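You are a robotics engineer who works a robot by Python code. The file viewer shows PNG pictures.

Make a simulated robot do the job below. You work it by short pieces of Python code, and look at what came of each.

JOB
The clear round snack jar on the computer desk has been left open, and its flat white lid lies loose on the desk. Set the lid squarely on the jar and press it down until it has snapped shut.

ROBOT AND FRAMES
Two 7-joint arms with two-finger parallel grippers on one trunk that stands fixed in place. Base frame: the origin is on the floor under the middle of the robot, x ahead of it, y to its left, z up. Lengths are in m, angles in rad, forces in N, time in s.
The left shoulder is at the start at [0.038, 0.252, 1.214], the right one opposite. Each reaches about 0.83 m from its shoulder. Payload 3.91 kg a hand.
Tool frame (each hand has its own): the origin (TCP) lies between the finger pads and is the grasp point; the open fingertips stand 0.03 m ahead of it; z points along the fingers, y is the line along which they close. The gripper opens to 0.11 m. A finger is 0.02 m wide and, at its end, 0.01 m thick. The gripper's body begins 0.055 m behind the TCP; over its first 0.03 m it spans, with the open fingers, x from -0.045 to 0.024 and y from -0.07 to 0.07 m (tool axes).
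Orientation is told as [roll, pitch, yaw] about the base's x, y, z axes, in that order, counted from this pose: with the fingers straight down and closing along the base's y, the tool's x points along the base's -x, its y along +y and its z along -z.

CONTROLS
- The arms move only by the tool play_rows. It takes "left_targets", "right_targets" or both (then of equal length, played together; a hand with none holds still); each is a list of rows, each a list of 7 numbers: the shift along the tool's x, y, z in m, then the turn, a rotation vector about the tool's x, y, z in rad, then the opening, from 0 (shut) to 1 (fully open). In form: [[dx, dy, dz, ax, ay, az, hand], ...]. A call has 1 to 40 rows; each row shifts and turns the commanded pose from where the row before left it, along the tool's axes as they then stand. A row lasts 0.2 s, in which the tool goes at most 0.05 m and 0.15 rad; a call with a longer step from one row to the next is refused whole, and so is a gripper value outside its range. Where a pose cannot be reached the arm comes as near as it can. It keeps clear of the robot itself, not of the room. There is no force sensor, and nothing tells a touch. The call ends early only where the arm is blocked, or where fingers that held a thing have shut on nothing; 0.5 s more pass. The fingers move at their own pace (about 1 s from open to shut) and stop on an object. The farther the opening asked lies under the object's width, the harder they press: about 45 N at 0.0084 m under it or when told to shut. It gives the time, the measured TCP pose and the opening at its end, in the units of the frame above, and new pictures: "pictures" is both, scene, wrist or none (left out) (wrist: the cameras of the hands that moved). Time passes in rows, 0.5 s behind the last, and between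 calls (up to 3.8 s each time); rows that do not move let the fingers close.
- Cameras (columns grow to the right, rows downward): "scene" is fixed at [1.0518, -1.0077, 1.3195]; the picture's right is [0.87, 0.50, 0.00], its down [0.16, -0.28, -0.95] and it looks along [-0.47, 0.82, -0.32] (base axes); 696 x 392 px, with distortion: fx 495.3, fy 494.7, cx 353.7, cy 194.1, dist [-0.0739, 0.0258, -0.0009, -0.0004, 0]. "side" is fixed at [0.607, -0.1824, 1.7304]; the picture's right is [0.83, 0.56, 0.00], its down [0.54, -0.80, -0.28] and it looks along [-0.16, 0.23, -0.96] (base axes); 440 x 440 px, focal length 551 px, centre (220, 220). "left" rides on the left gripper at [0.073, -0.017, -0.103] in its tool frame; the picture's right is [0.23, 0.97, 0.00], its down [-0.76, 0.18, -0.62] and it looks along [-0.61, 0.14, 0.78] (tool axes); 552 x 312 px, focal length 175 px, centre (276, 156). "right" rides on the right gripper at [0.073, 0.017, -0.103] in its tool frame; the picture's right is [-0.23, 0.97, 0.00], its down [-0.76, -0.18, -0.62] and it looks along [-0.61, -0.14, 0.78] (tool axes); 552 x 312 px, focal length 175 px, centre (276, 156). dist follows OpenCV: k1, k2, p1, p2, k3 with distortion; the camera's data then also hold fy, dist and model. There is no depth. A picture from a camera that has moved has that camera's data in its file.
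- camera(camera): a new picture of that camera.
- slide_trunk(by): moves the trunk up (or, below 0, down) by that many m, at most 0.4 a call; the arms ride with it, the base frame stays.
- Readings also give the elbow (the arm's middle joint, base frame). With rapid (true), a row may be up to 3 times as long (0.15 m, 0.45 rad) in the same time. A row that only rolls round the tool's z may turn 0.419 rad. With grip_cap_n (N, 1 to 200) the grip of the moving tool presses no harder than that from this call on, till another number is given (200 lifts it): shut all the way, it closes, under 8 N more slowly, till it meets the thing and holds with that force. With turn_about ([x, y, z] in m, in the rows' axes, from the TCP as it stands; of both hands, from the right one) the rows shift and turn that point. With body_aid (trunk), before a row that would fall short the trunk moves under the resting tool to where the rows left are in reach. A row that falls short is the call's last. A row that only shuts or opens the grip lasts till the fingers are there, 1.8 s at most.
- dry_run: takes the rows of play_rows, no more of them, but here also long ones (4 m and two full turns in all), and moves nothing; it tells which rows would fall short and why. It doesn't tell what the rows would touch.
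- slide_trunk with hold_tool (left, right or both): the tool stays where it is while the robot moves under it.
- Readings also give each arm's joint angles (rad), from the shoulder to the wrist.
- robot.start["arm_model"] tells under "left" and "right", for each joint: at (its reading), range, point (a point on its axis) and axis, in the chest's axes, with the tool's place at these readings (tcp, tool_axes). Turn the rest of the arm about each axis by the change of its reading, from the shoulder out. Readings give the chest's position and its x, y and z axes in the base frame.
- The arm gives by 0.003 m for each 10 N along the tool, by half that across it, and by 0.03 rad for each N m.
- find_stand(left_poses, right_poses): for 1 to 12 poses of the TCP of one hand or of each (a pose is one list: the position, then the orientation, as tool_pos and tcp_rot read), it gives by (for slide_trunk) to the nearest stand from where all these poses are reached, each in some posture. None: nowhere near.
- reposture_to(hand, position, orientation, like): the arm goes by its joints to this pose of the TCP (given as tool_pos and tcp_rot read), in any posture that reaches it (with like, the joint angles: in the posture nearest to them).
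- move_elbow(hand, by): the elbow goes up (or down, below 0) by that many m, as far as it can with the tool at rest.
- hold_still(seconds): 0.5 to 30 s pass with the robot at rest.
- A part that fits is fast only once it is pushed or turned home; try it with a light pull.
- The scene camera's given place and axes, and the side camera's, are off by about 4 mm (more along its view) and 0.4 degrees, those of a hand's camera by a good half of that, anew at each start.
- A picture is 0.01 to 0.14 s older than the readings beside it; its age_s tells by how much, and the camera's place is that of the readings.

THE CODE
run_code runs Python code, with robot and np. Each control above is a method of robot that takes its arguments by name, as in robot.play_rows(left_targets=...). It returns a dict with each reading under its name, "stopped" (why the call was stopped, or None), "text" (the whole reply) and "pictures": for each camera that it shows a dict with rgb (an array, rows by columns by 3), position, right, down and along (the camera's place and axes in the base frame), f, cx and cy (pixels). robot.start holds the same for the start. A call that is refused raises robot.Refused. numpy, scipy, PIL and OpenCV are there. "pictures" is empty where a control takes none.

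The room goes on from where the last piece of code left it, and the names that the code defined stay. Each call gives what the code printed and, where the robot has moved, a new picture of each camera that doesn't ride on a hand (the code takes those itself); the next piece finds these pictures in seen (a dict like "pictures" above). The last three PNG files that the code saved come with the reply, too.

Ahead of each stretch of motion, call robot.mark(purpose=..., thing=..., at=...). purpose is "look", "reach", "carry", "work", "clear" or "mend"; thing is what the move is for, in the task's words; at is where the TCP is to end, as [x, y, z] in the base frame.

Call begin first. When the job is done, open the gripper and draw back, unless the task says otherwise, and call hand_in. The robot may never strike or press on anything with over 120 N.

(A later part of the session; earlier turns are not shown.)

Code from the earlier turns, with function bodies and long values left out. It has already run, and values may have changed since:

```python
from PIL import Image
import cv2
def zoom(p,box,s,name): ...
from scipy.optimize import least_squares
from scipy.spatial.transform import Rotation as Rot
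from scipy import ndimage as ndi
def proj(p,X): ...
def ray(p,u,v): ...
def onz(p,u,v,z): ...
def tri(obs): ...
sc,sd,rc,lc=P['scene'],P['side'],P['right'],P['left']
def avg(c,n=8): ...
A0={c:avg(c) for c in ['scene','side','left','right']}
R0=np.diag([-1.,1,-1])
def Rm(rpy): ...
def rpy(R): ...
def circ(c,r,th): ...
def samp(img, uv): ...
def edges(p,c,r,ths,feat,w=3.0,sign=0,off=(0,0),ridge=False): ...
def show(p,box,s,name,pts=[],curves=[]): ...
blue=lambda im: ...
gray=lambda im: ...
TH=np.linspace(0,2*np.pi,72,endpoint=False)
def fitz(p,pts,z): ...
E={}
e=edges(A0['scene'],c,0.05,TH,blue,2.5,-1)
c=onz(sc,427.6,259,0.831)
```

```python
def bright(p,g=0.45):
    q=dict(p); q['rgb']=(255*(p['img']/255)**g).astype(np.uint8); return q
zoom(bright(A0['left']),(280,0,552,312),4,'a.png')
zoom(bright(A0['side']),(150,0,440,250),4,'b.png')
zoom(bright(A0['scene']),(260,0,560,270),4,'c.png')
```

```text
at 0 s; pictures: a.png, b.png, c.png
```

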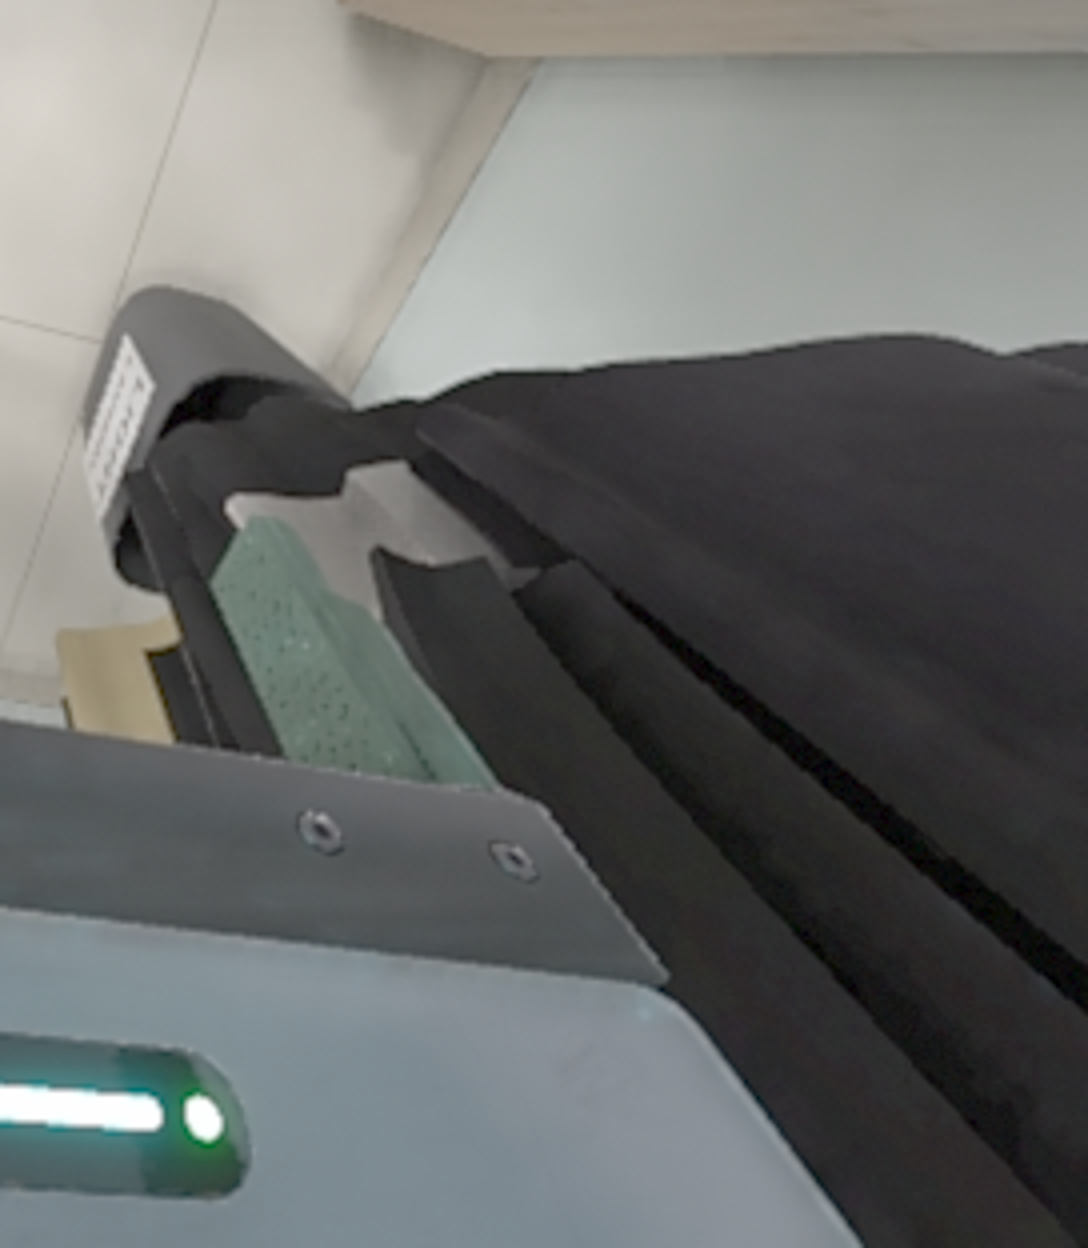

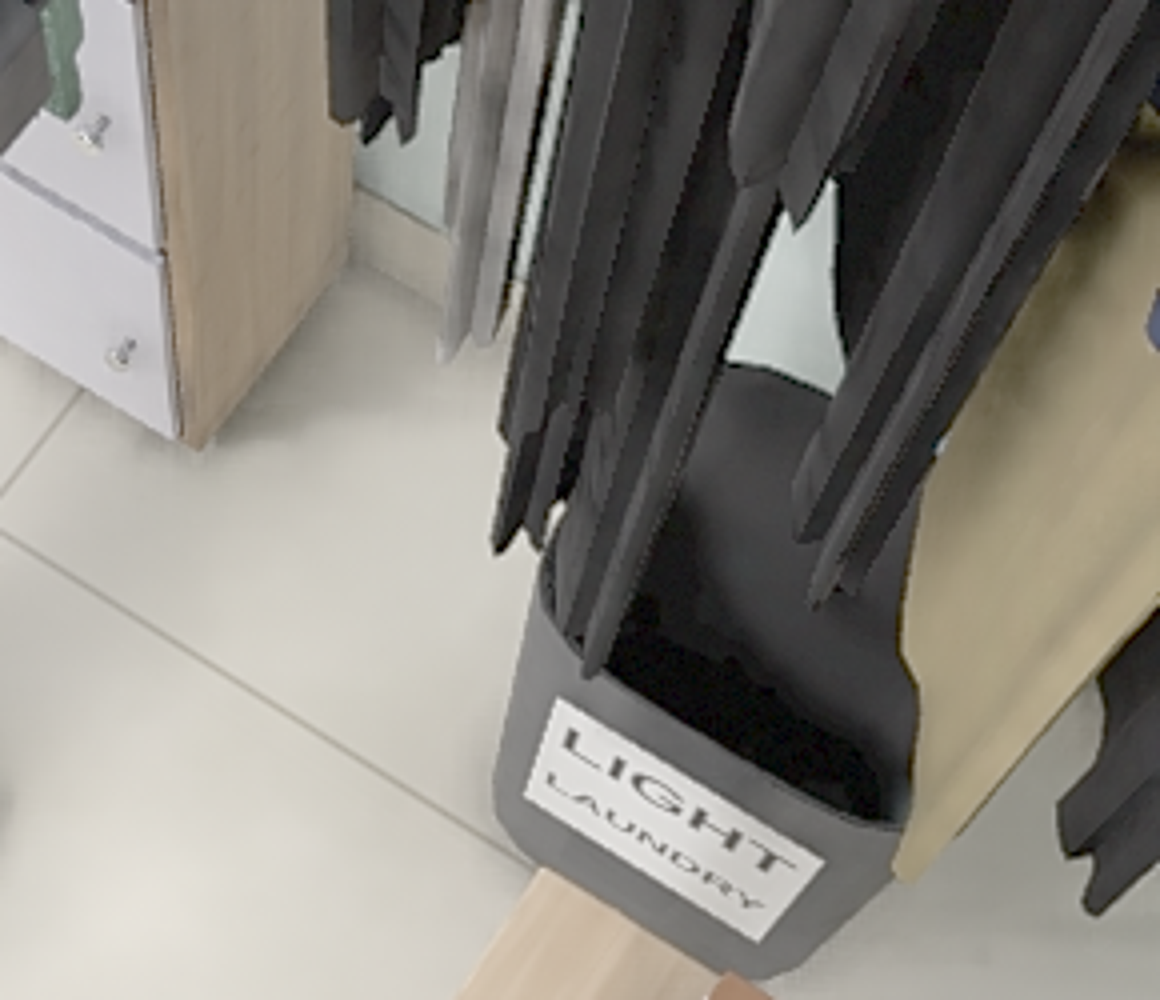

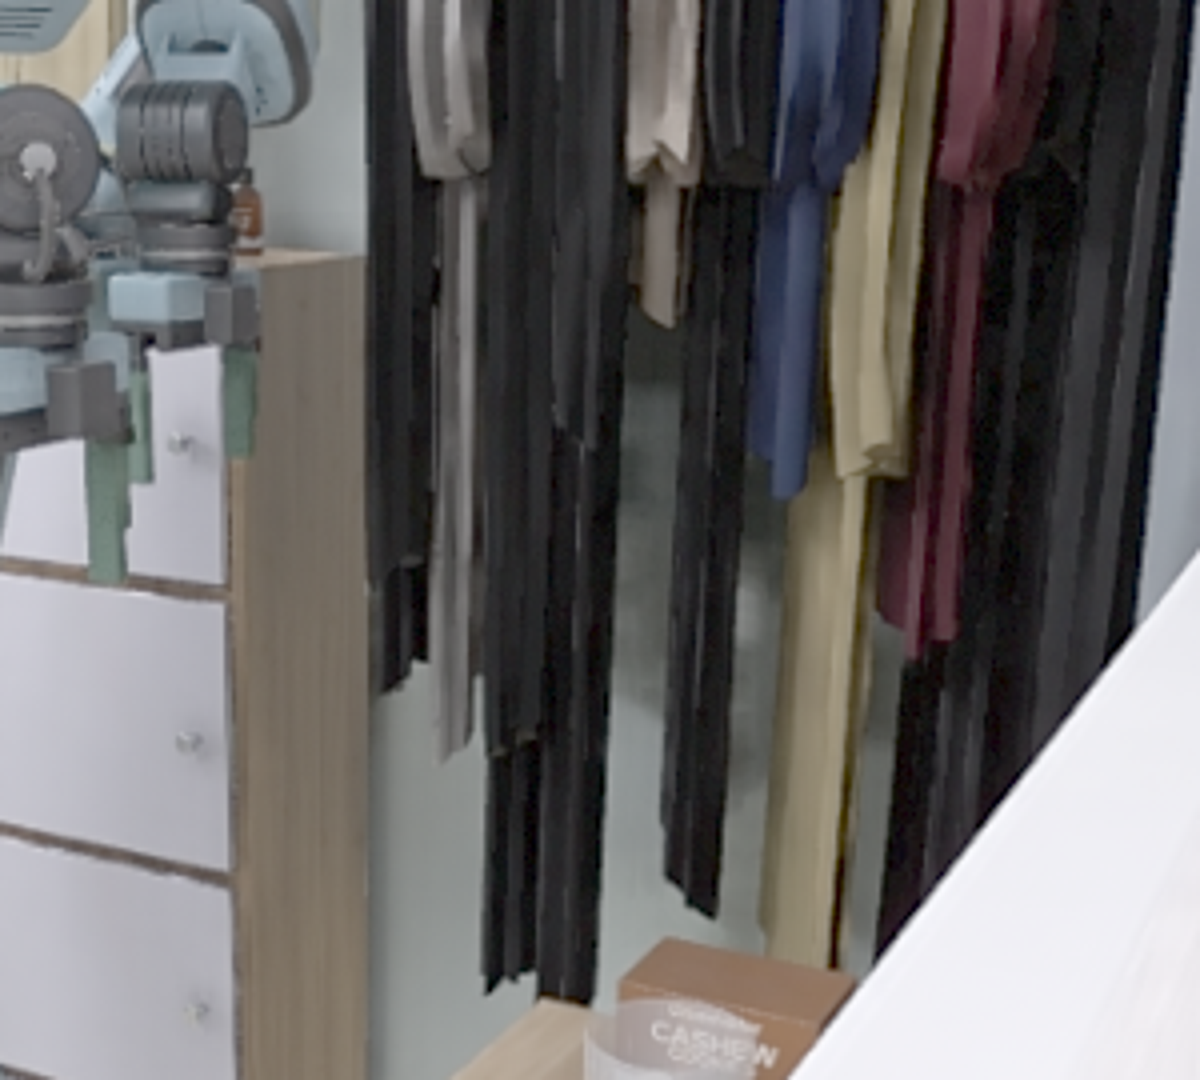

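```python
L=lambda u,v:(lc,280+u/4,v/4); S=lambda u,v:(sd,150+u/4,v/4); C=lambda u,v:(sc,260+u/4,v/4)
print('1st sleeve',tri([L(418,430),S(335,120),C(372,582)]))
print('grey hem',tri([L(228,505),S(442,360),C(443,762)]))
print('3rd sleeve',tri([L(375,552),S(503,437),C(490,755)]))
print('3rd hem',tri([L(130,475),S(497,552),C(487,992)]))
print('4th sleeve',tri([S(742,182),C(560,428)]))
print('grey sleeve at y .36/.40',[ (lambda d:sc['position']+d*(y-sc['position'][1])/d[1])(ray(sc,260+420/4,170/4)) for y in (.33,.36,.40)])
AM=robot.start['arm_model']
def fk(h,q):
    m=AM[h]; R=np.eye(3); t=np.zeros(3); pts=[]
    for i in range(7):
        p=np.array(m['point'][i]); a=np.array(m['axis'][i]); a=a/np.linalg.norm(a)
        pts.append(R@p+t)
        Ri=Rot.from_rotvec(a*(q[i]-m['at'][i])).as_matrix()
        t=R@(p-Ri@p)+t; R=R@Ri
    return R@np.array(m['tcp'])+t, R@np.array(m['tool_axes']).T, np.array(pts)
cp=np.array(robot.start['chest position']); cR=np.array(robot.start['chest axes']).T
for h in AM:
    t,R,pts=fk(h,AM[h]['at']); print(h,cR@t+cp,(pts@cR.T+cp).round(3))
```

```text
1st sleeve (array([0.30176235, 0.29000651, 0.95479245]), [array([-0.3, 12.9]), array([-7.5, -5.9]), array([-1.9,  4.8])])
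grey hem (array([0.38237081, 0.27651038, 0.84012355]), [array([0.4, 0.3]), array([-2. ,  0.2]), array([0.9, 0. ])])
3rd sleeve (array([0.40066113, 0.32052914, 0.83647419]), [array([-24.2,  -2.6]), array([  4. , -30.9]), array([ 0.9, -0. ])])
3rd hem (array([0.43513089, 0.26926785, 0.67359935]), [array([ 2.7, -3.3]), array([-1.7,  8.1]), array([ 3.2, -3.7])])
4th sleeve (array([0.49225268, 0.24314098, 1.11107894]), [array([-5.4, -0.3]), array([ 2.5, -0.4])])
grey sleeve at y .36/.40 [array([0.3266211 , 0.33      , 1.27697873]), array([0.31035783, 0.36      , 1.27602513]), array([0.28867348, 0.4       , 1.27475365])]
left [0.28321082 0.0964     1.12157614] [[0.037 0.182 1.214]
 [0.037 0.252 1.214]
 [0.084 0.287 1.295]
 [0.214 0.344 1.483]
 [0.252 0.259 1.439]
 [0.283 0.096 1.312]
 [0.283 0.096 1.257]]
right [ 0.4189593 -0.2397     1.1146871] [[ 0.037 -0.182  1.214]
 [ 0.037 -0.252  1.214]
 [ 0.085 -0.317  1.273]
 [ 0.221 -0.454  1.407]
 [ 0.301 -0.393  1.384]
 [ 0.419 -0.24   1.305]
 [ 0.419 -0.24   1.25 ]]
at 0 s; pictures: none, as the robot has not moved
```

```python
cmdP=np.array(robot.start['right_tool_pos']); cmdR=Rm(robot.start['right_tcp_rot'])
def rows_for(poses,P0=None,Rr=None):
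    p=cmdP.copy() if P0 is None else P0; R=cmdR.copy() if Rr is None else Rr; rows=[]
    for q,Q,g in poses:
        rows.append([*(R.T@(q-p)),*Rot.from_matrix(R.T@Q).as_rotvec(),g]); p,R=q,Q
    return [[float(x) for x in r] for r in rows]
for lean in (0.45,0.5,0.55,0.6,0.7):
    R=Rm([0,-lean,0.28]); G=np.array([0.006,0,0.026])
    ps=[(np.array(t)-R@G,R,1) for t in ([0.60,-0.2,0.82],[0.612,-0.2,0.741],[0.63,-0.17,0.85],[0.71,-0.06,0.85],[0.71,-0.06,0.805],[0.72,-0.06,0.80],[0.73,-0.06,0.80],[0.74,-0.06,0.80])]
    print(lean,robot.dry_run(right_targets=rows_for(ps))['text'])
zoom(bright(A0['right'],0.6),(140,90,420,215),5,'a.png')
zoom(bright(A0['scene'],0.7),(225,60,335,170),9,'b.png')
```

```text
0.45 right hand would fall short: row 1, 2, 3, 4, 5, 6, 7, 8 (row 1: joint 1, 2 at its end (1 is at the shoulder); short by 0.039 m and 0.052 rad; the last pose is in reach with the trunk moved by -0.05 m; with body_aid the robot looks for a place from which the rows are in reach)
0.5 right hand would fall short: row 1, 2, 3, 4, 5, 6, 7, 8 (row 1: joint 1, 2 at its end (1 is at the shoulder); short by 0.033 m and 0.052 rad; the last pose is in reach with the trunk moved by -0.15 m; with body_aid the robot looks for a place from which the rows are in reach)
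0.55 right hand would fall short: row 1, 2, 3, 4, 5, 6, 7, 8 (row 1: joint 1, 2 at its end (1 is at the shoulder); short by 0.029 m and 0.052 rad; the last pose is in reach with the trunk moved by -0.15 m; with body_aid the robot looks for a place from which the rows are in reach)
0.6 right hand would fall short: row 1, 2, 3, 4, 5, 6, 7, 8 (row 1: joint 1, 2 at its end (1 is at the shoulder); short by 0.025 m and 0.052 rad; the last pose is in reach with the trunk moved by -0.1 m; with body_aid the robot looks for a place from which the rows are in reach)
0.7 right hand would fall short: row 1, 2, 3, 4, 5, 6, 7, 8 (row 1: joint 1, 2 at its end (1 is at the shoulder); short by 0.022 m and 0.052 rad; another posture of the arm reaches the last pose; with body_aid the robot looks for a place from which the rows are in reach)
at 0 s; pictures: scene, side, a.png, b.png
```

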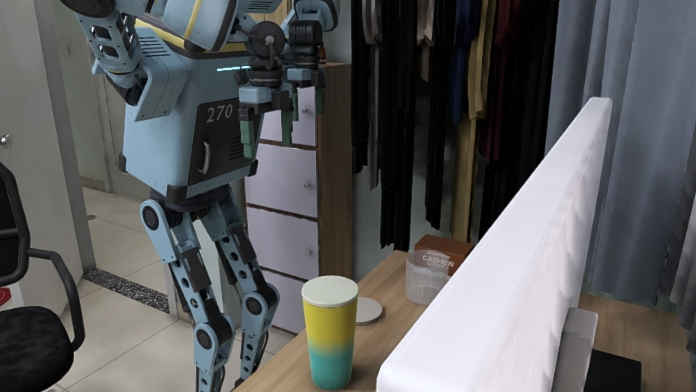

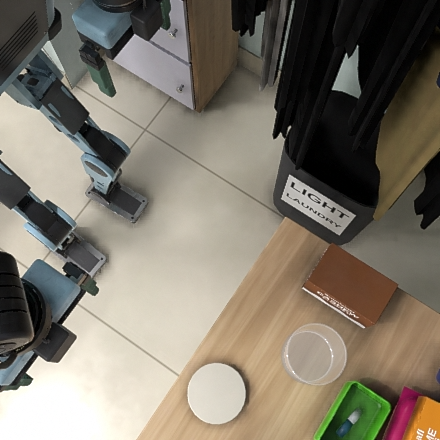

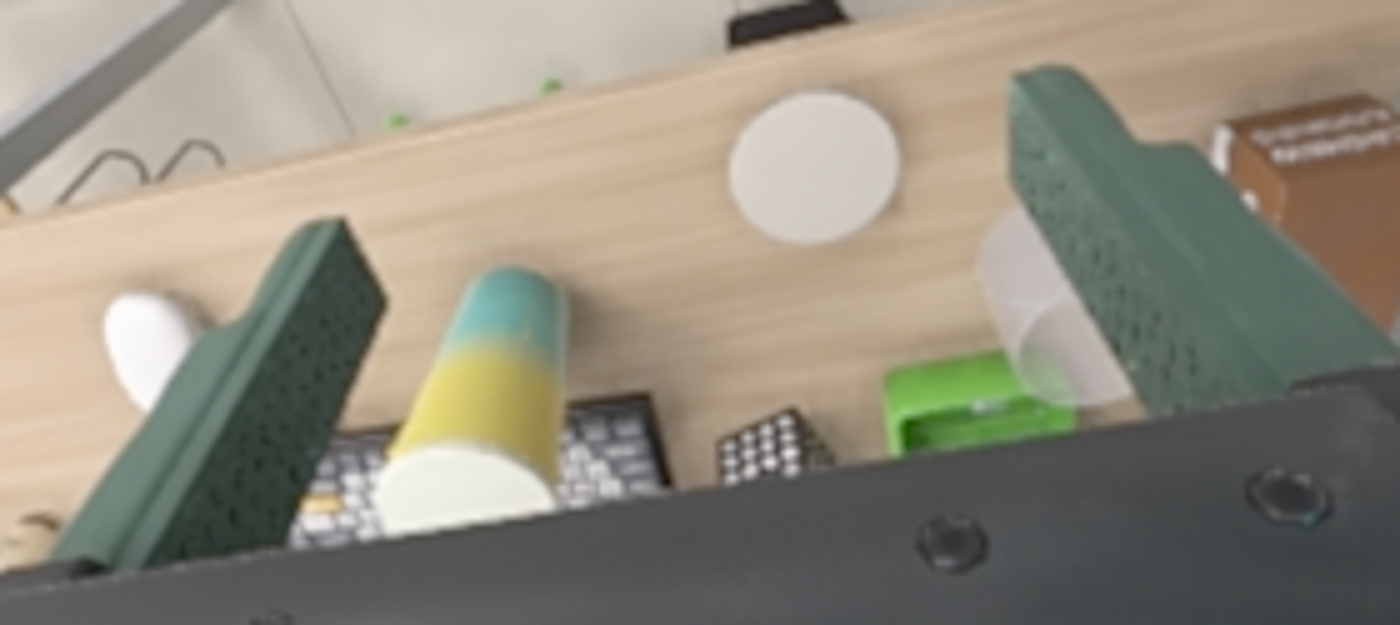

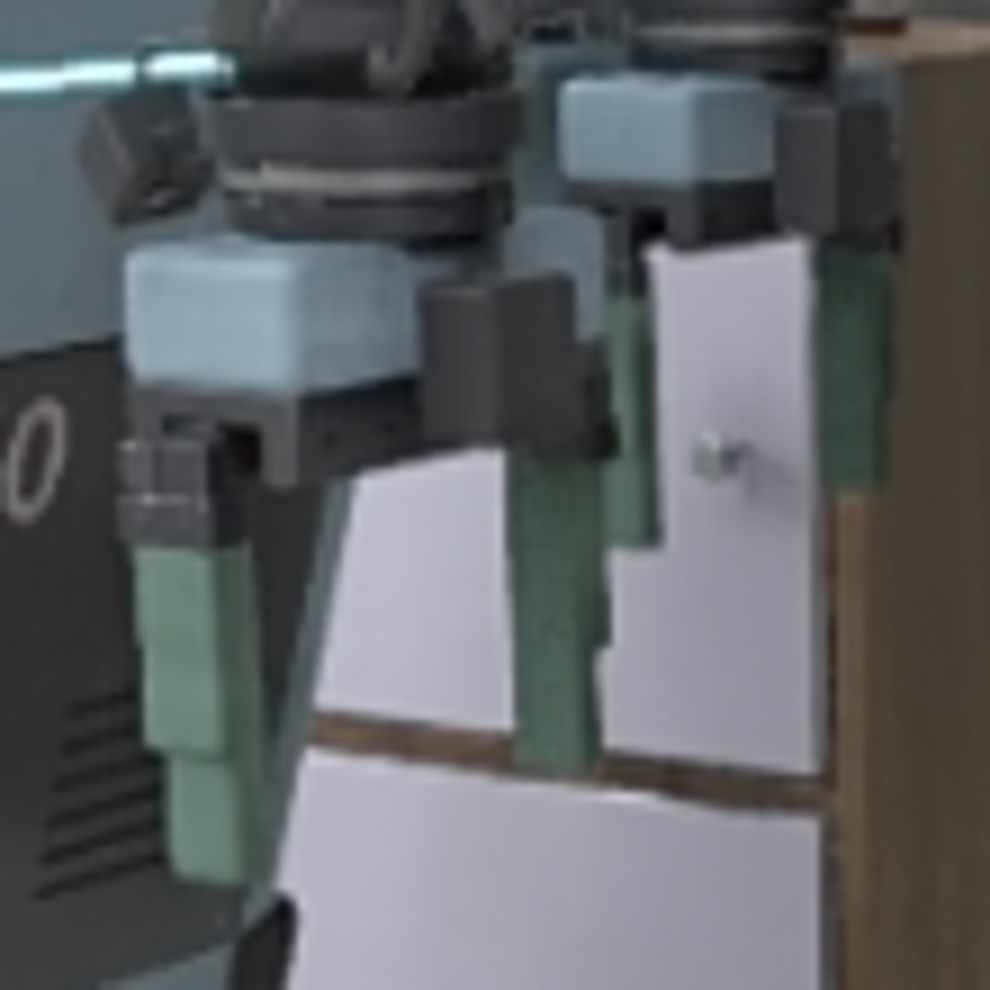

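```python
lo,hi=np.array(AM['right']['range']).T
def FK(q,h='right'):
    t,R,pts=fk(h,q); return cR@t+cp,cR@R,pts@cR.T+cp
def IK(p,R,q0,w=1e-3):
    def f(q):
        t,Q,_=FK(q); return np.r_[t-p,0.3*Rot.from_matrix(Q.T@R).as_rotvec(),w*(q-q0)]
    s=least_squares(f,np.clip(q0,lo+.01,hi-.01),bounds=(lo,hi)); return s.x,np.linalg.norm(s.fun[:6])
qs=np.array(AM['right']['at'])
LEAN=0.62;YAW=0.28
RG=Rm([0,-LEAN,YAW])
hov=np.array([0.555,-0.20,0.90])
rng=np.random.default_rng(0); sols=[]
for i in range(150):
    q0=rng.uniform(lo,hi); q0[1]=rng.uniform(0.2,1.4); q0[0]=rng.uniform(0,2)
    q,e=IK(hov,RG,q0); q,e=IK(hov,RG,q,1e-4)
    if e<1e-3 and q[1]<1.5:
        path=np.array([FK(qs+(q-qs)*s)[0] for s in np.linspace(0,1,21)])
        d=hov-path[0]; d/=np.linalg.norm(d); dev=np.linalg.norm(np.cross(path-path[0],d),axis=1).max()
        sols.append((np.linalg.norm(q-qs),dev,q,FK(q)[2][3],path[10]))
sols.sort(key=lambda s:s[0])
np.set_printoptions(precision=3,suppress=True,linewidth=170)
for s in sols[:70:2]: print(round(s[0],2),round(s[1],3),s[2],s[3],s[4])
# finger corners in tool frame
T0=np.array(robot.start['right_tool_pos']);Q0=Rm(robot.start['right_tcp_rot'])
for (u,v,y) in [(343,216,-.055),(387,302,-.055),(1010,74,.055),(1009,183,.055)]:
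    o=Q0.T@(rc['position']-T0); d=Q0.T@ray(rc,140+u/5,90+v/5); print(1000*(o+d*(y-o[1])/d[1]),1000*(o+d*(0.03-o[2])/d[2]))
```

```text
3.11 0.293 [ 0.89   0.59  -0.709  1.814  0.556 -1.301  0.475] [ 0.215 -0.421  0.988] [ 0.431 -0.517  1.007]
3.12 0.293 [ 0.927  0.624 -0.77   1.814  0.578 -1.275  0.518] [ 0.22  -0.429  0.998] [ 0.43  -0.517  1.008]
3.12 0.293 [ 0.945  0.638 -0.797  1.814  0.588 -1.263  0.536] [ 0.222 -0.433  1.002] [ 0.43  -0.517  1.008]
3.13 0.293 [ 0.974  0.66  -0.842  1.814  0.603 -1.244  0.567] [ 0.225 -0.438  1.01 ] [ 0.43  -0.517  1.008]
3.15 0.297 [ 0.778  0.45  -0.506  1.814  0.461 -1.391  0.311] [ 0.2   -0.383  0.954] [ 0.431 -0.52   1.005]
3.16 0.293 [ 1.03   0.695 -0.925  1.814  0.628 -1.209  0.619] [ 0.231 -0.447  1.024] [ 0.429 -0.517  1.008]
3.18 0.293 [ 1.05   0.707 -0.955  1.814  0.637 -1.196  0.637] [ 0.233 -0.449  1.029] [ 0.429 -0.517  1.008]
3.19 0.293 [ 1.075  0.719 -0.99   1.814  0.646 -1.182  0.657] [ 0.235 -0.452  1.034] [ 0.429 -0.517  1.008]
3.22 0.293 [ 1.108  0.735 -1.037  1.814  0.658 -1.163  0.684] [ 0.238 -0.456  1.042] [ 0.428 -0.518  1.007]
3.22 0.294 [ 1.112  0.737 -1.043  1.814  0.659 -1.161  0.688] [ 0.239 -0.456  1.043] [ 0.428 -0.518  1.007]
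3.23 0.301 [ 0.718  0.332 -0.371  1.814  0.381 -1.448  0.181] [ 0.191 -0.35   0.934] [ 0.432 -0.523  1.004]
3.23 0.294 [ 1.124  0.742 -1.061  1.814  0.663 -1.154  0.698] [ 0.24  -0.457  1.046] [ 0.428 -0.518  1.007]
3.26 0.303 [ 0.701  0.289 -0.327  1.814  0.352 -1.466  0.135] [ 0.188 -0.337  0.929] [ 0.432 -0.525  1.003]
3.3 0.304 [ 0.688  0.247 -0.285  1.814  0.322 -1.481  0.091] [ 0.186 -0.325  0.924] [ 0.432 -0.527  1.003]
3.31 0.294 [ 1.211  0.772 -1.18   1.814  0.689 -1.107  0.762] [ 0.247 -0.464  1.064] [ 0.427 -0.518  1.006]
3.35 0.295 [ 1.253  0.784 -1.237  1.814  0.7   -1.085  0.792] [ 0.251 -0.467  1.073] [ 0.427 -0.518  1.005]
3.37 0.295 [ 1.273  0.788 -1.264  1.814  0.705 -1.074  0.806] [ 0.253 -0.468  1.077] [ 0.426 -0.518  1.004]
3.43 0.295 [ 1.322  0.798 -1.33   1.814  0.716 -1.05   0.839] [ 0.257 -0.47   1.087] [ 0.426 -0.518  1.003]
3.47 0.312 [ 0.653  0.09  -0.141  1.814  0.21  -1.527 -0.077] [ 0.179 -0.277  0.913] [ 0.433 -0.534  1.003]
3.48 0.313 [ 0.651  0.077 -0.13   1.814  0.201 -1.53  -0.09 ] [ 0.178 -0.273  0.912] [ 0.433 -0.535  1.003]
3.6 0.318 [ 0.643 -0.019 -0.046  1.814  0.13  -1.547 -0.193] [ 0.176 -0.244  0.911] [ 0.434 -0.541  1.004]
3.68 0.295 [ 1.523  0.813 -1.595  1.814  0.751 -0.949  0.972] [ 0.272 -0.473  1.127] [ 0.424 -0.516  0.994]
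3.73 0.325 [ 0.643 -0.124  0.043  1.814  0.053 -1.557 -0.304] [ 0.175 -0.212  0.913] [ 0.435 -0.548  1.007]
3.94 0.337 [ 0.661 -0.28   0.182  1.814 -0.065 -1.556 -0.473] [ 0.177 -0.165  0.924] [ 0.438 -0.562  1.015]
3.95 0.338 [ 0.662 -0.285  0.187  1.814 -0.069 -1.556 -0.479] [ 0.177 -0.163  0.924] [ 0.438 -0.562  1.016]
3.98 0.34 [ 0.667 -0.309  0.209  1.814 -0.087 -1.554 -0.505] [ 0.178 -0.156  0.927] [ 0.438 -0.565  1.017]
4.08 0.295 [ 1.796  0.773 -1.959  1.814  0.774 -0.803  1.17 ] [ 0.293 -0.464  1.183] [ 0.425 -0.505  0.976]
4.1 0.348 [ 0.689 -0.391  0.29   1.814 -0.151 -1.543 -0.596] [ 0.181 -0.133  0.937] [ 0.44  -0.574  1.025]
4.1 0.348 [ 0.689 -0.391  0.29   1.814 -0.151 -1.543 -0.596] [ 0.181 -0.133  0.937] [ 0.44  -0.574  1.025]
4.1 0.348 [ 0.689 -0.391  0.29   1.814 -0.151 -1.543 -0.596] [ 0.181 -0.133  0.937] [ 0.44  -0.574  1.025]
4.1 0.348 [ 0.689 -0.391  0.29   1.814 -0.151 -1.543 -0.596] [ 0.181 -0.133  0.937] [ 0.44  -0.574  1.025]
4.1 0.348 [ 0.689 -0.391  0.29   1.814 -0.151 -1.543 -0.596] [ 0.181 -0.133  0.937] [ 0.44  -0.574  1.025]
4.53 0.29 [ 2.038  0.657 -2.304  1.814  0.749 -0.642  1.423] [ 0.314 -0.438  1.239] [ 0.432 -0.478  0.949]
4.93 0.285 [ 2.19   0.51  -2.556  1.814  0.649 -0.507  1.718] [ 0.329 -0.4    1.283] [ 0.441 -0.446  0.923]
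6.76 0.302 [ 1.389  0.807 -1.418  1.814 -2.412  1.016 -2.258] [ 0.262 -0.472  1.101] [ 0.543 -0.467  1.152]
[ 14.637 -55.     20.069] [  9.822 -60.678  30.   ]
[ -2.57 -55.    19.18] [ -9.382 -61.231  30.   ]
[ 7.33  55.    35.272] [ 9.883 53.477 30.   ]
[-13.522  55.     35.68 ] [-9.922 53.364 30.   ]
at 0 s; pictures: none, as the robot has not moved
```

```python
hov=np.array([0.51,-0.22,0.94])
q,e=IK(hov,RG,np.array([0.9,0.6,-0.72,1.9,0.56,-1.3,0.48])); print(q,e,FK(q)[2][3])
for s in np.linspace(0,1,11): 
    t,R,pts=FK(qs+(q-qs)*s); print(round(s,1),t,pts[3],pts[5])
robot.mark(purpose='reach',thing='flat white lid',at=[float(x) for x in hov])
try:
    r=robot.reposture_to(hand='right',position=hov.tolist(),orientation=[0,-LEAN,YAW],like=q.tolist()); print(r['text'])
except robot.Refused as ex: print('refused',ex)
```

```text
[ 0.85   0.719 -0.657  2.044  0.625 -1.403  0.548] 1.1834765792012568e-06 [ 0.194 -0.457  1.002]
0.0 [ 0.419 -0.24   1.115] [ 0.221 -0.454  1.407] [ 0.419 -0.24   1.305]
0.1 [ 0.432 -0.321  1.122] [ 0.177 -0.498  1.392] [ 0.411 -0.314  1.311]
0.2 [ 0.431 -0.391  1.117] [ 0.136 -0.535  1.363] [ 0.396 -0.38   1.303]
0.3 [ 0.423 -0.445  1.096] [ 0.102 -0.562  1.321] [ 0.378 -0.43   1.28 ]
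0.4 [ 0.415 -0.477  1.064] [ 0.078 -0.579  1.271] [ 0.363 -0.463  1.246]
0.5 [ 0.413 -0.486  1.024] [ 0.067 -0.585  1.215] [ 0.356 -0.475  1.204]
0.6 [ 0.42  -0.471  0.983] [ 0.07  -0.579  1.158] [ 0.357 -0.465  1.162]
0.7 [ 0.437 -0.433  0.949] [ 0.087 -0.563  1.104] [ 0.367 -0.435  1.126]
0.8 [ 0.461 -0.376  0.928] [ 0.115 -0.537  1.058] [ 0.381 -0.387  1.1  ]
0.9 [ 0.488 -0.304  0.925] [ 0.152 -0.501  1.024] [ 0.396 -0.324  1.09 ]
1.0 [ 0.51 -0.22  0.94] [ 0.194 -0.457  1.002] [ 0.404 -0.251  1.095]
t: 4.4
left_tool_pos: [0.2834, 0.0966, 1.1206]
left_tcp_rot: [0.001, -0.002, 0.0]
left_width: 0.1101
left_joint angles: [2.92, 0.351, -2.217, 2.337, -0.82, 0.915, -1.756]
left_elbow: [0.216, 0.3435, 1.4826]
right_tool_pos: [0.5102, -0.2194, 0.9402]
right_tcp_rot: [0.002, -0.616, 0.279]
right_width: 0.11
right_joint angles: [0.843, 0.707, -0.639, 2.042, 0.625, -1.415, 0.534]
right_elbow: [0.1933, -0.457, 0.997]
trunk travel left (down, up): [-0.469, 0.045]
chest position: [0.0183, 0.0002, 1.2202]
chest axes: [[0.9542, 0.0001, -0.2993], [-0.0001, 1.0, 0.0001], [0.2993, -0.0001, 0.9542]]
at 4 s; pictures: scene, side
```

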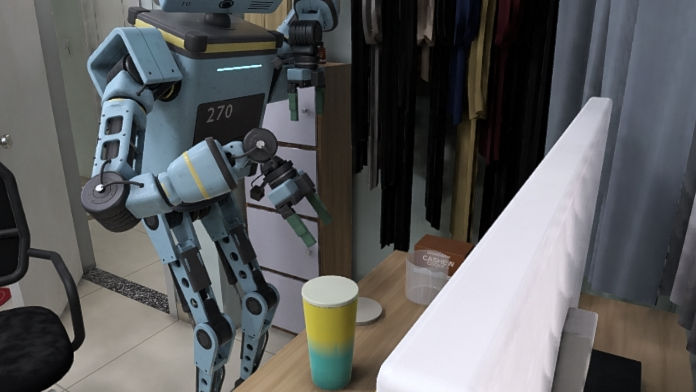

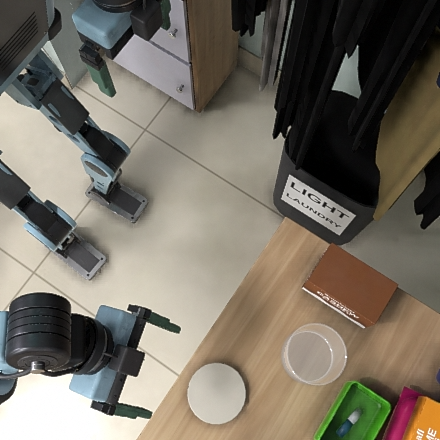

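```python
cmdP=hov.copy();cmdR=RG.copy()
def snap(n=10):
    d={c:avg(c,n if c=='right' else 3) for c in ['scene','side','right']}
    r=robot.camera(camera='right'); 
    d['r']=r
    return d
A1=snap(); print(A1['r']['text']); print(A1['r'].keys())
A0['T']=T0;A0['Q']=Q0
A1['T']=np.array(r['right_tool_pos']);A1['Q']=Rm(r['right_tcp_rot'])
for lean in (0.5,0.55,0.62,0.7):
    R=Rm([0,-lean,0.28]); G=np.array([0.006,0,0.026])
    ps=[(np.array(t)-R@G,R,1) for t in ([0.60,-0.2,0.82],[0.612,-0.2,0.741],[0.63,-0.17,0.85],[0.71,-0.06,0.85],[0.71,-0.06,0.805],[0.72,-0.06,0.80],[0.73,-0.06,0.80],[0.74,-0.06,0.80])]
    print(lean,robot.dry_run(right_targets=rows_for(ps))['text'])
zoom(A1['right'],(130,60,450,230),4,'a.png')
zoom(bright(A1['side'],0.7),(100,290,260,440),7,'b.png')
zoom(bright(A1['scene'],0.7),(245,150,355,260),9,'c.png')
```

```text
taken
dict_keys(['stopped', 'text', 'taken', 'pictures'])
0.5 right hand would fall short: row 6, 7, 8 (row 6: the arm is stretched; short by 0.007 m and 0.0 rad; the last pose is in reach with the trunk moved by -0.15 m; with body_aid the robot looks for a place from which the rows are in reach)
0.55 right hand would fall short: row 7, 8 (row 7: the arm is stretched; short by 0.01 m and 0.0 rad; the last pose is in reach with the trunk moved by -0.15 m; with body_aid the robot looks for a place from which the rows are in reach)
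0.62 right hand would fall short: row 8 (row 8: the arm is stretched; short by 0.01 m and 0.0 rad; the last pose is in reach with the trunk moved by -0.1 m; with body_aid the robot looks for a place from which the rows are in reach)
0.7 every row is in reach
at 4 s; pictures: scene, side, a.png, b.png, c.png
```

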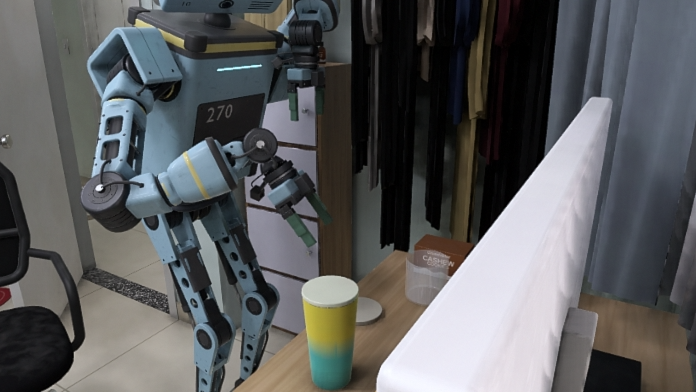

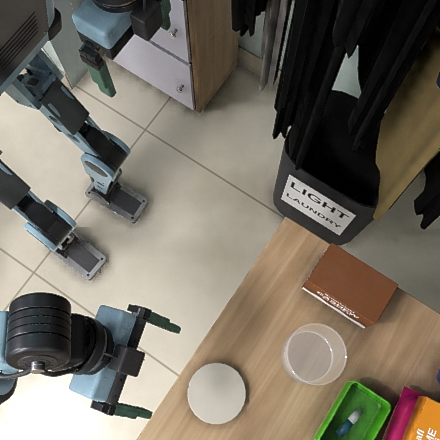

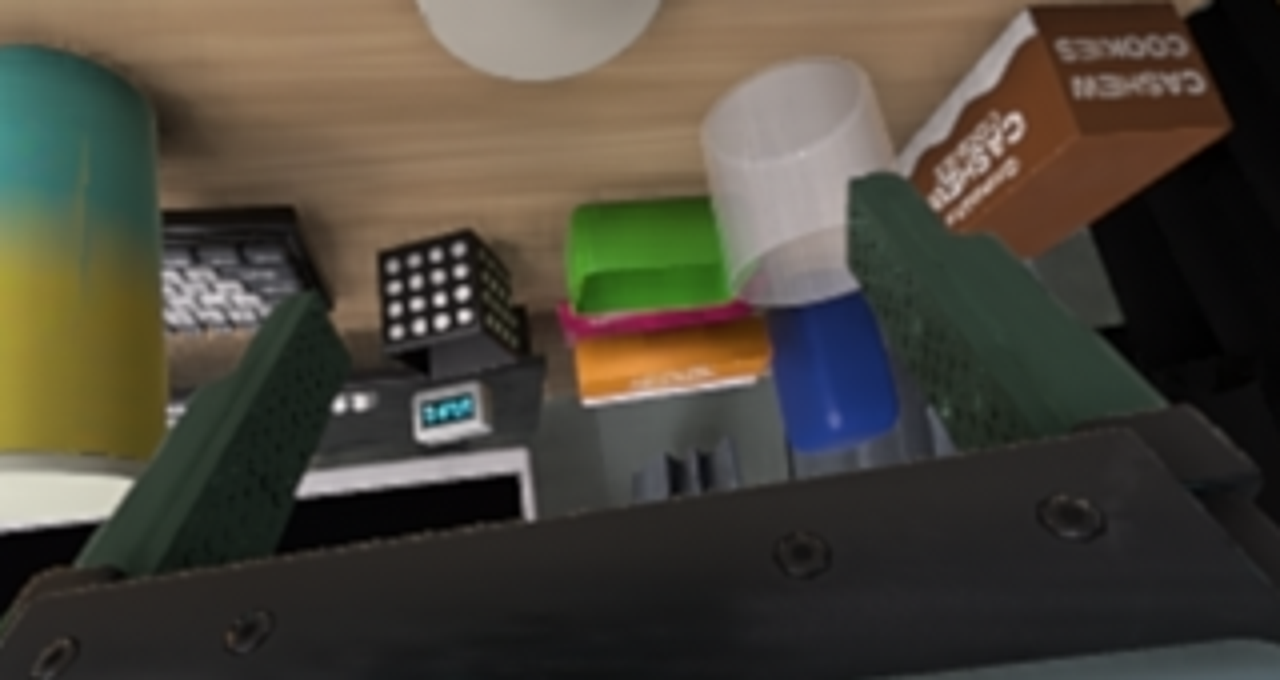

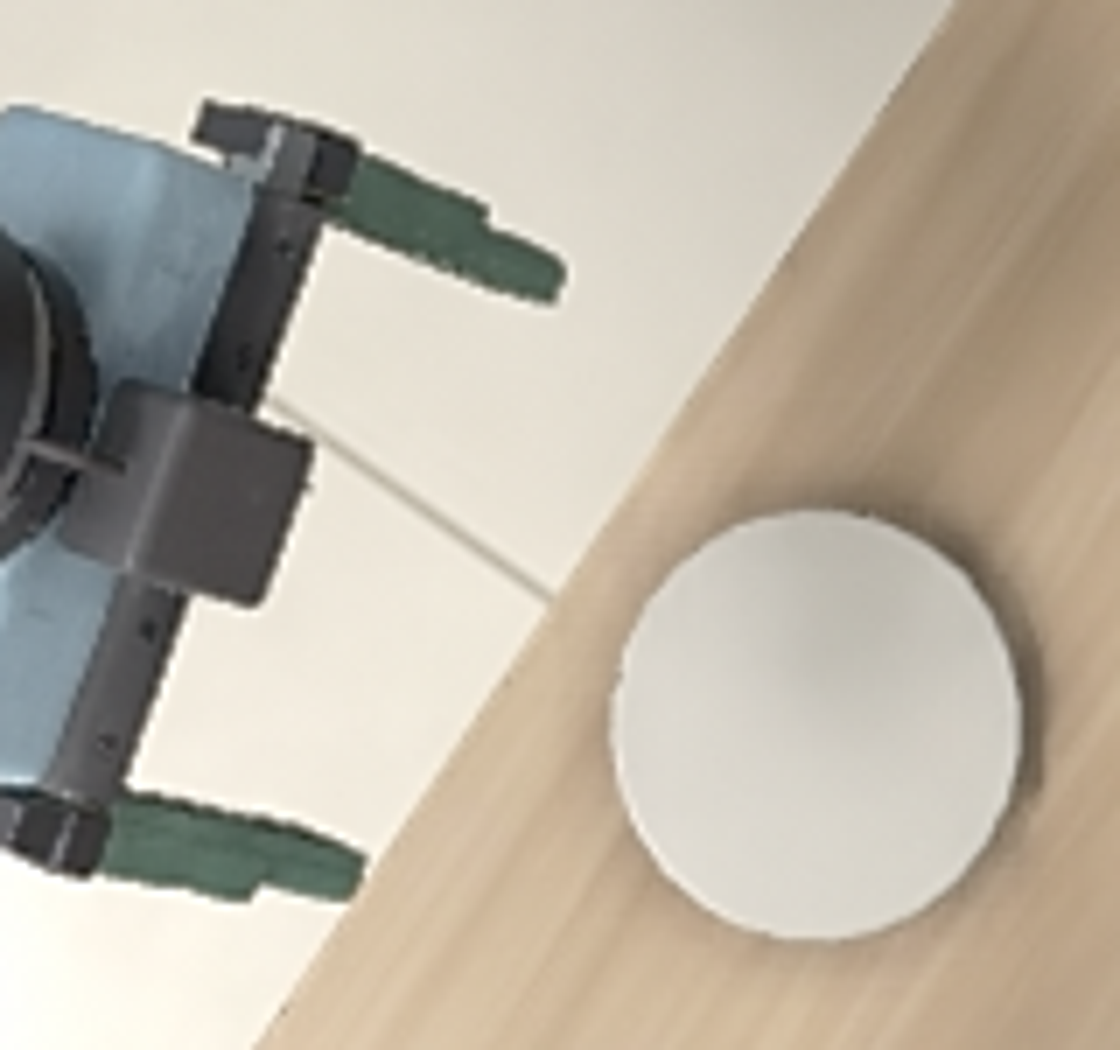

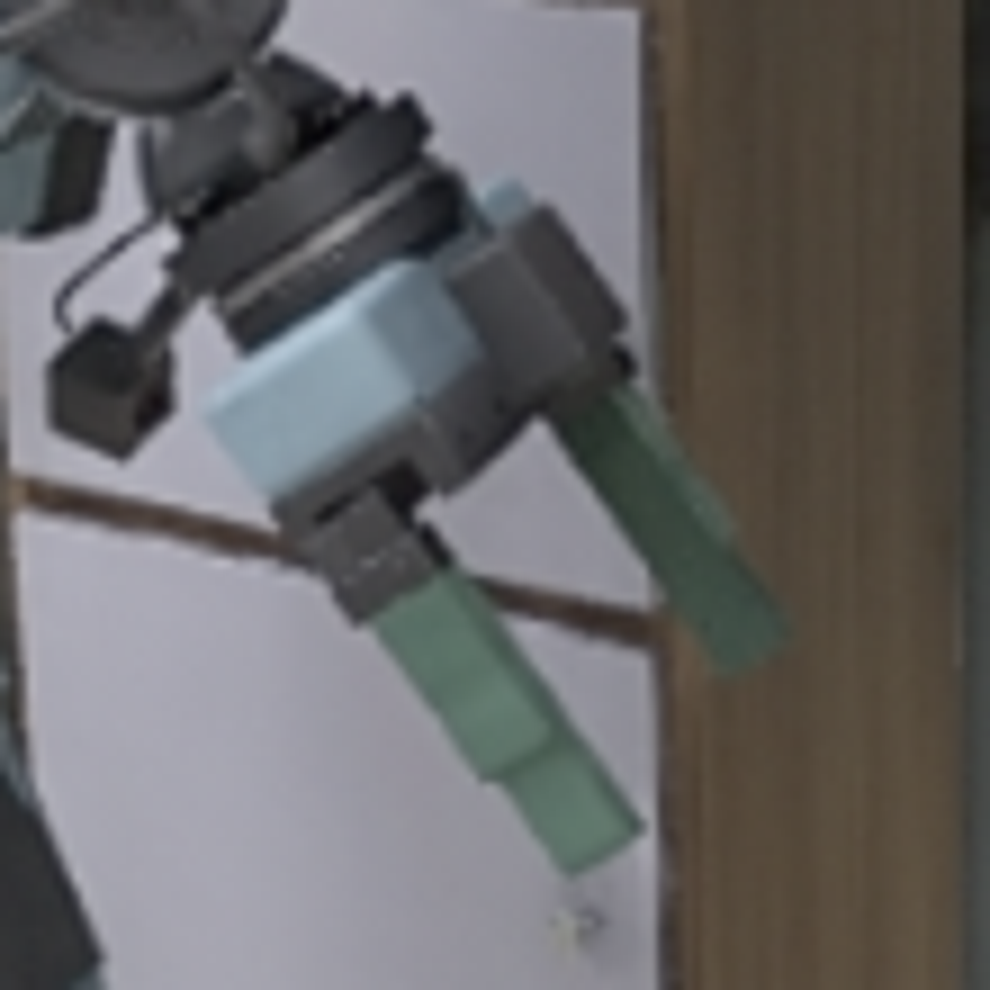

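```python
V=[A0,A1]
# observations
CO=[] # circle obs: (view,cam,name,pts,sigma px)
FO=[] # finger obs: (view,cam,sx,sy,uv,sigma)
CO+=[(0,'side','lid',E['lid','side'],.3),(0,'scene','lid',E['lid','scene'],.3),(0,'right','lid',E['lid','right'],.3),(0,'side','jarmid',E['jar','side'],.3)]
e=E['jar','scene']; m=((e[:,1]<252)&(e[:,0]>415)&(e[:,0]<427))|((e[:,1]>262.5)&(e[:,0]>410)&(e[:,0]<425)); CO.append((0,'scene','jar',e[m],.4))
for (u,v,sx,sy) in [(343,216,1,-1),(387,302,-1,-1),(1010,74,1,1),(1009,183,-1,1)]: FO.append((0,'right',sx,sy,(140+u/5,90+v/5),.4))
for (u,v,sx,sy) in [(727,677,1,1),(793,635,-1,1),(645,828,-1,-1)]: FO.append((1,'scene',sx,sy,(245+u/9,150+v/9),.4))
for (u,v,sx,sy) in [(556,305,-1,1),(367,857,-1,-1)]: FO.append((1,'side',sx,sy,(100+u/7,290+v/7),.4))
CAM=['scene','side','right']
names=['lx','ly','lz','lr','jx','jy','jz','jr','dz','tz','tw']
X=np.r_[np.zeros(18),0.611,-0.201,0.745,0.05,0.709,-0.062,0.831,0.0477,0.736,0.03,0.01]
def cam(X,i,c):
    p=dict(V[i][c]) if isinstance(i,int) else dict(i[c]); k=CAM.index(c)*6; B=np.c_[p['right'],p['down'],p['along']]
    p['position']=p['position']+B@X[k:k+3]; B=B@Rot.from_rotvec(X[k+3:k+6]).as_matrix()
    p['right'],p['down'],p['along']=B.T; return p
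def shape(X,n):
    d=dict(zip(names,X[18:]))
    return {'lid':([d['lx'],d['ly'],d['lz']],d['lr']),'lidbot':([d['lx'],d['ly'],d['dz']],d['lr']),'jar':([d['jx'],d['jy'],d['jz']],d['jr']),'jarmid':([d['jx'],d['jy'],d['jz']],d['jr']-0.001)}[n]
TF=np.linspace(0,2*np.pi,361)
def cdist(p,c,r,pts):
    Cc=proj(p,circ(c,r,TF)); j=np.argmin(((pts[:,None]-(Cc[None,1:]+Cc[None,:-1])/2)**2).sum(2),1)
    t=Cc[j+1]-Cc[j]; t/=np.linalg.norm(t,axis=1)[:,None]; d=pts-Cc[j]; return d[:,0]*t[:,1]-d[:,1]*t[:,0]
SO=[] # jar silhouette obs (view,cam,pts,sigma)
def sdist(p,c,r,pts):
    out=[]
    for u,v in pts:
        d=ray(p,u,v); h=d[:2]/np.linalg.norm(d[:2]); w=np.array(c[:2])-p['position'][:2]
        rng_=(w@h)/np.linalg.norm(d[:2])*(d@p['along'])
        out.append((abs(h[0]*w[1]-h[1]*w[0])-r)*p['f']/rng_)
    return np.array(out)
def res(X,verb=False):
    o=[X[:18]/np.r_[.004,.004,.007,[.007]*3,.004,.004,.007,[.007]*3,.0025,.0025,.004,[.004]*3]]
    d=dict(zip(names,X[18:]))
    o.append([(d['tz']-.03)/.0005,(d['tw']-.01)/.0005,(d['lz']-d['dz']-.009)/.003])
    for i,c,n,pts,s in CO:
        e=cdist(cam(X,i,c),*shape(X,n),pts); o.append(e/s*np.sqrt(min(1,6/len(pts))))
        if verb: print(i,c,n,len(pts),e.mean().round(2),e.std().round(2))
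    for i,c,pts,s in SO:
        e=sdist(cam(X,i,c),*shape(X,'jar'),pts); o.append(e/s*np.sqrt(min(1,2/len(pts))))
        if verb: print(i,c,'sil',len(pts),e.mean().round(2),e.std().round(2))
    for i,c,sx,sy,uv,s in FO:
        e=proj(cam(X,i,c),V[i]['T']+V[i]['Q']@[sx*d['tw'],sy*.055,d['tz']])[0]-uv; o.append(e/s)
        if verb: print(i,c,sx,sy,e)
    return np.concatenate(o)
def solve():
    global X
    s=least_squares(res,X,x_scale=0.003,loss='soft_l1'); X=s.x; sg=np.sqrt(np.diag(np.linalg.inv(s.jac.T@s.jac)))
    res(X,True); print((X[:18]*1000).reshape(3,6).round(1)); print({n:(round(float(x),4),round(float(g*1000),1)) for n,x,g in zip(names,X[18:],sg[18:])})
solve()
p=cam(X,1,'right'); e1=edges(p,*shape(X,'lid'),TH,blue,3,-1)
show(p,(220,10,380,150),7,'a.png',[e1],[proj(p,circ(*shape(X,n),TF)) for n in('lid','lidbot','jar')])
```

```text
0 side lid 72 0.05 0.12
0 scene lid 36 -0.02 0.12
0 right lid 72 -0.1 0.12
0 side jarmid 71 -0.03 0.14
0 scene jar 16 0.14 0.15
0 right 1 -1 [-0.287 -0.115]
0 right -1 -1 [0.443 0.145]
0 right 1 1 [-0.057  0.075]
0 right -1 1 [ 0.039 -0.153]
1 scene 1 1 [ 0.048 -0.049]
1 scene -1 1 [-0.506  0.616]
1 scene -1 -1 [ 0.404 -0.525]
1 side -1 1 [-0.285  0.645]
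1 side -1 -1 [ 0.422 -0.427]
[[ 2.  -1.6  7.3  1.4  0.9 -4.9]
 [ 0.4  0.7 11.1  0.6 -3.4 -0.2]
 [ 3.4 -1.4  5.1 -0.5  1.7 -0.8]]
{'lx': (0.6082, 1.0), 'ly': (-0.1996, 1.0), 'lz': (0.7523, 2.1), 'lr': (0.049, 0.3), 'jx': (0.7042, 1.6), 'jy': (-0.0627, 1.8), 'jz': (0.8369, 1.8), 'jr': (0.0466, 0.4), 'dz': (0.7433, 3.7), 'tz': (0.0299, 0.5), 'tw': (0.0094, 0.2)}
at 4 s; pictures: a.png
```

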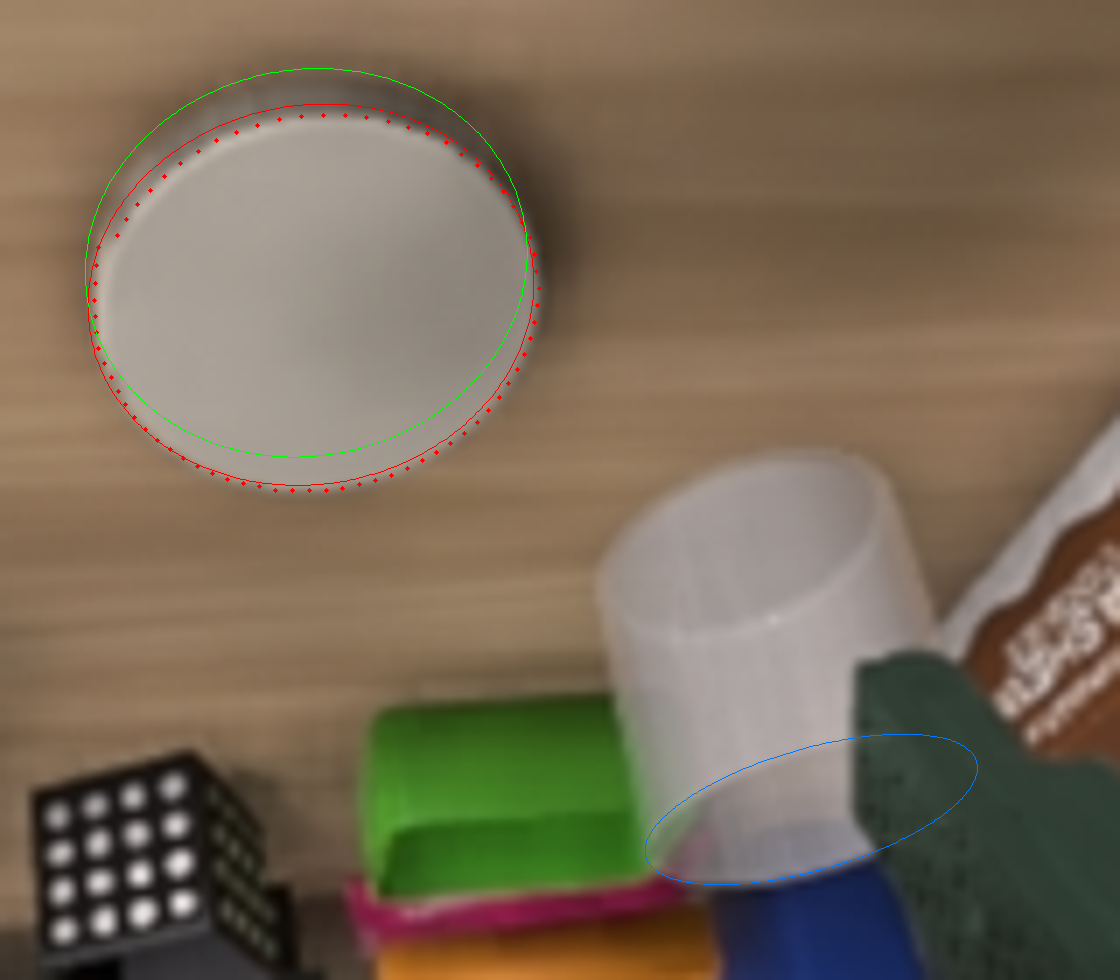

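```python
CO.append((1,'right','lid',e1,.3)); solve()
def path(way,step=0.03,rstep=0.1,g=1,ease=True):
    # way: list of (pos,R); smooth curve through them from the commanded pose
    from scipy.interpolate import PchipInterpolator
    from scipy.spatial.transform import Slerp
    Ps=np.array([cmdP]+[w[0] for w in way]); Rs=Rot.from_matrix([cmdR]+[w[1] for w in way])
    dl=np.maximum(np.linalg.norm(np.diff(Ps,axis=0),axis=1)/step,(Rs[:-1].inv()*Rs[1:]).magnitude()/rstep)+1e-6
    s=np.r_[0,np.cumsum(dl)]; n=max(1,int(np.ceil(s[-1]*(1.3 if ease else 1))))
    u=np.arange(1,n+1)/n
    if ease: u=0.4*u+0.6*(3*u*u-2*u**3)
    t=np.minimum(u*s[-1],s[-1])
    return [(p,R,g) for p,R in zip(PchipInterpolator(s,Ps)(t),Slerp(s,Rs)(t).as_matrix())]
def play(poses,**kw):
    global cmdP,cmdR,last
    r=robot.play_rows(right_targets=rows_for(poses),**kw); last=r
    cmdP,cmdR=poses[-1][0].copy(),poses[-1][1].copy()
    print('stopped',r['stopped'],'t',r['t'],'pos',r['right_tool_pos'],'rot',r['right_tcp_rot'],'w',r['right_width'],'err mm',(1000*(np.array(r['right_tool_pos'])-cmdP)).round(1),'q',r['right_joint angles'],'chest',r['chest position'],'L elbow',r['left_elbow'])
    if r['stopped']: print(r['text'])
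    return r
def view():
    A=snap(); A['T']=np.array(last['right_tool_pos']);A['Q']=Rm(last['right_tcp_rot']);A['w']=last['right_width']; V.append(A); return len(V)-1
CORN=np.array([0.01,0,0.03]); FW=np.array([np.cos(YAW),np.sin(YAW),0]); LT=np.array([-np.sin(YAW),np.cos(YAW),0]); UP=np.array([0,0,1.])
lid=X[18:21].copy()
tgt=lid+0.022*UP-0.012*FW-RG@CORN
robot.mark(purpose='reach',thing='flat white lid',at=tgt.tolist())
play(path([(tgt,RG)]))
i=view(); p=cam(X,i,'right'); e2=edges(p,*shape(X,'lid'),TH,blue,4,-1)
show(p,(180,60,440,220),5,'a.png',[e2],[proj(p,circ(*shape(X,n),TF)) for n in('lid','lidbot','jar')])
zoom(bright(V[i]['side'],0.7),(150,330,270,440),9,'b.png')
zoom(bright(V[i]['scene'],0.7),(320,240,420,335),10,'c.png')
```

```text
0 side lid 72 0.01 0.12
0 scene lid 36 -0.01 0.11
0 right lid 72 -0.16 0.16
0 side jarmid 71 -0.02 0.14
0 scene jar 16 0.08 0.12
1 right lid 72 0.06 0.27
0 right 1 -1 [-0.068 -0.264]
0 right -1 -1 [0.672 0.082]
0 right 1 1 [-0.072  0.134]
0 right -1 1 [-0.035 -0.039]
1 scene 1 1 [0.013 0.044]
1 scene -1 1 [-0.401  0.692]
1 scene -1 -1 [ 0.217 -0.339]
1 side -1 1 [-0.254  0.732]
1 side -1 -1 [ 0.15  -0.192]
[[  1.3  -1.6  17.1   1.6   0.5 -11.9]
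 [ -1.    2.2  12.6   2.4  -2.6  -3.4]
 [  2.8  -1.4   4.5  -2.2   4.4  -1.2]]
{'lx': (0.608, 1.1), 'ly': (-0.1987, 0.6), 'lz': (0.7549, 1.2), 'lr': (0.0487, 0.3), 'jx': (0.7032, 1.6), 'jy': (-0.0624, 1.5), 'jz': (0.8391, 1.2), 'jr': (0.0464, 0.4), 'dz': (0.7459, 3.2), 'tz': (0.0296, 0.7), 'tw': (0.0095, 0.2)}
stopped None t 6.3 pos [0.5867, -0.2051, 0.8076] rot [0.001, -0.617, 0.28] w 0.11 err mm [-0.8 -0.5  0.5] q [0.857, 0.492, -0.74, 1.492, 0.508, -1.044, 0.36] chest [0.0183, 0.0003, 1.2202] L elbow [0.216, 0.3435, 1.4826]
at 6 s; pictures: scene, side, a.png, b.png, c.png
```

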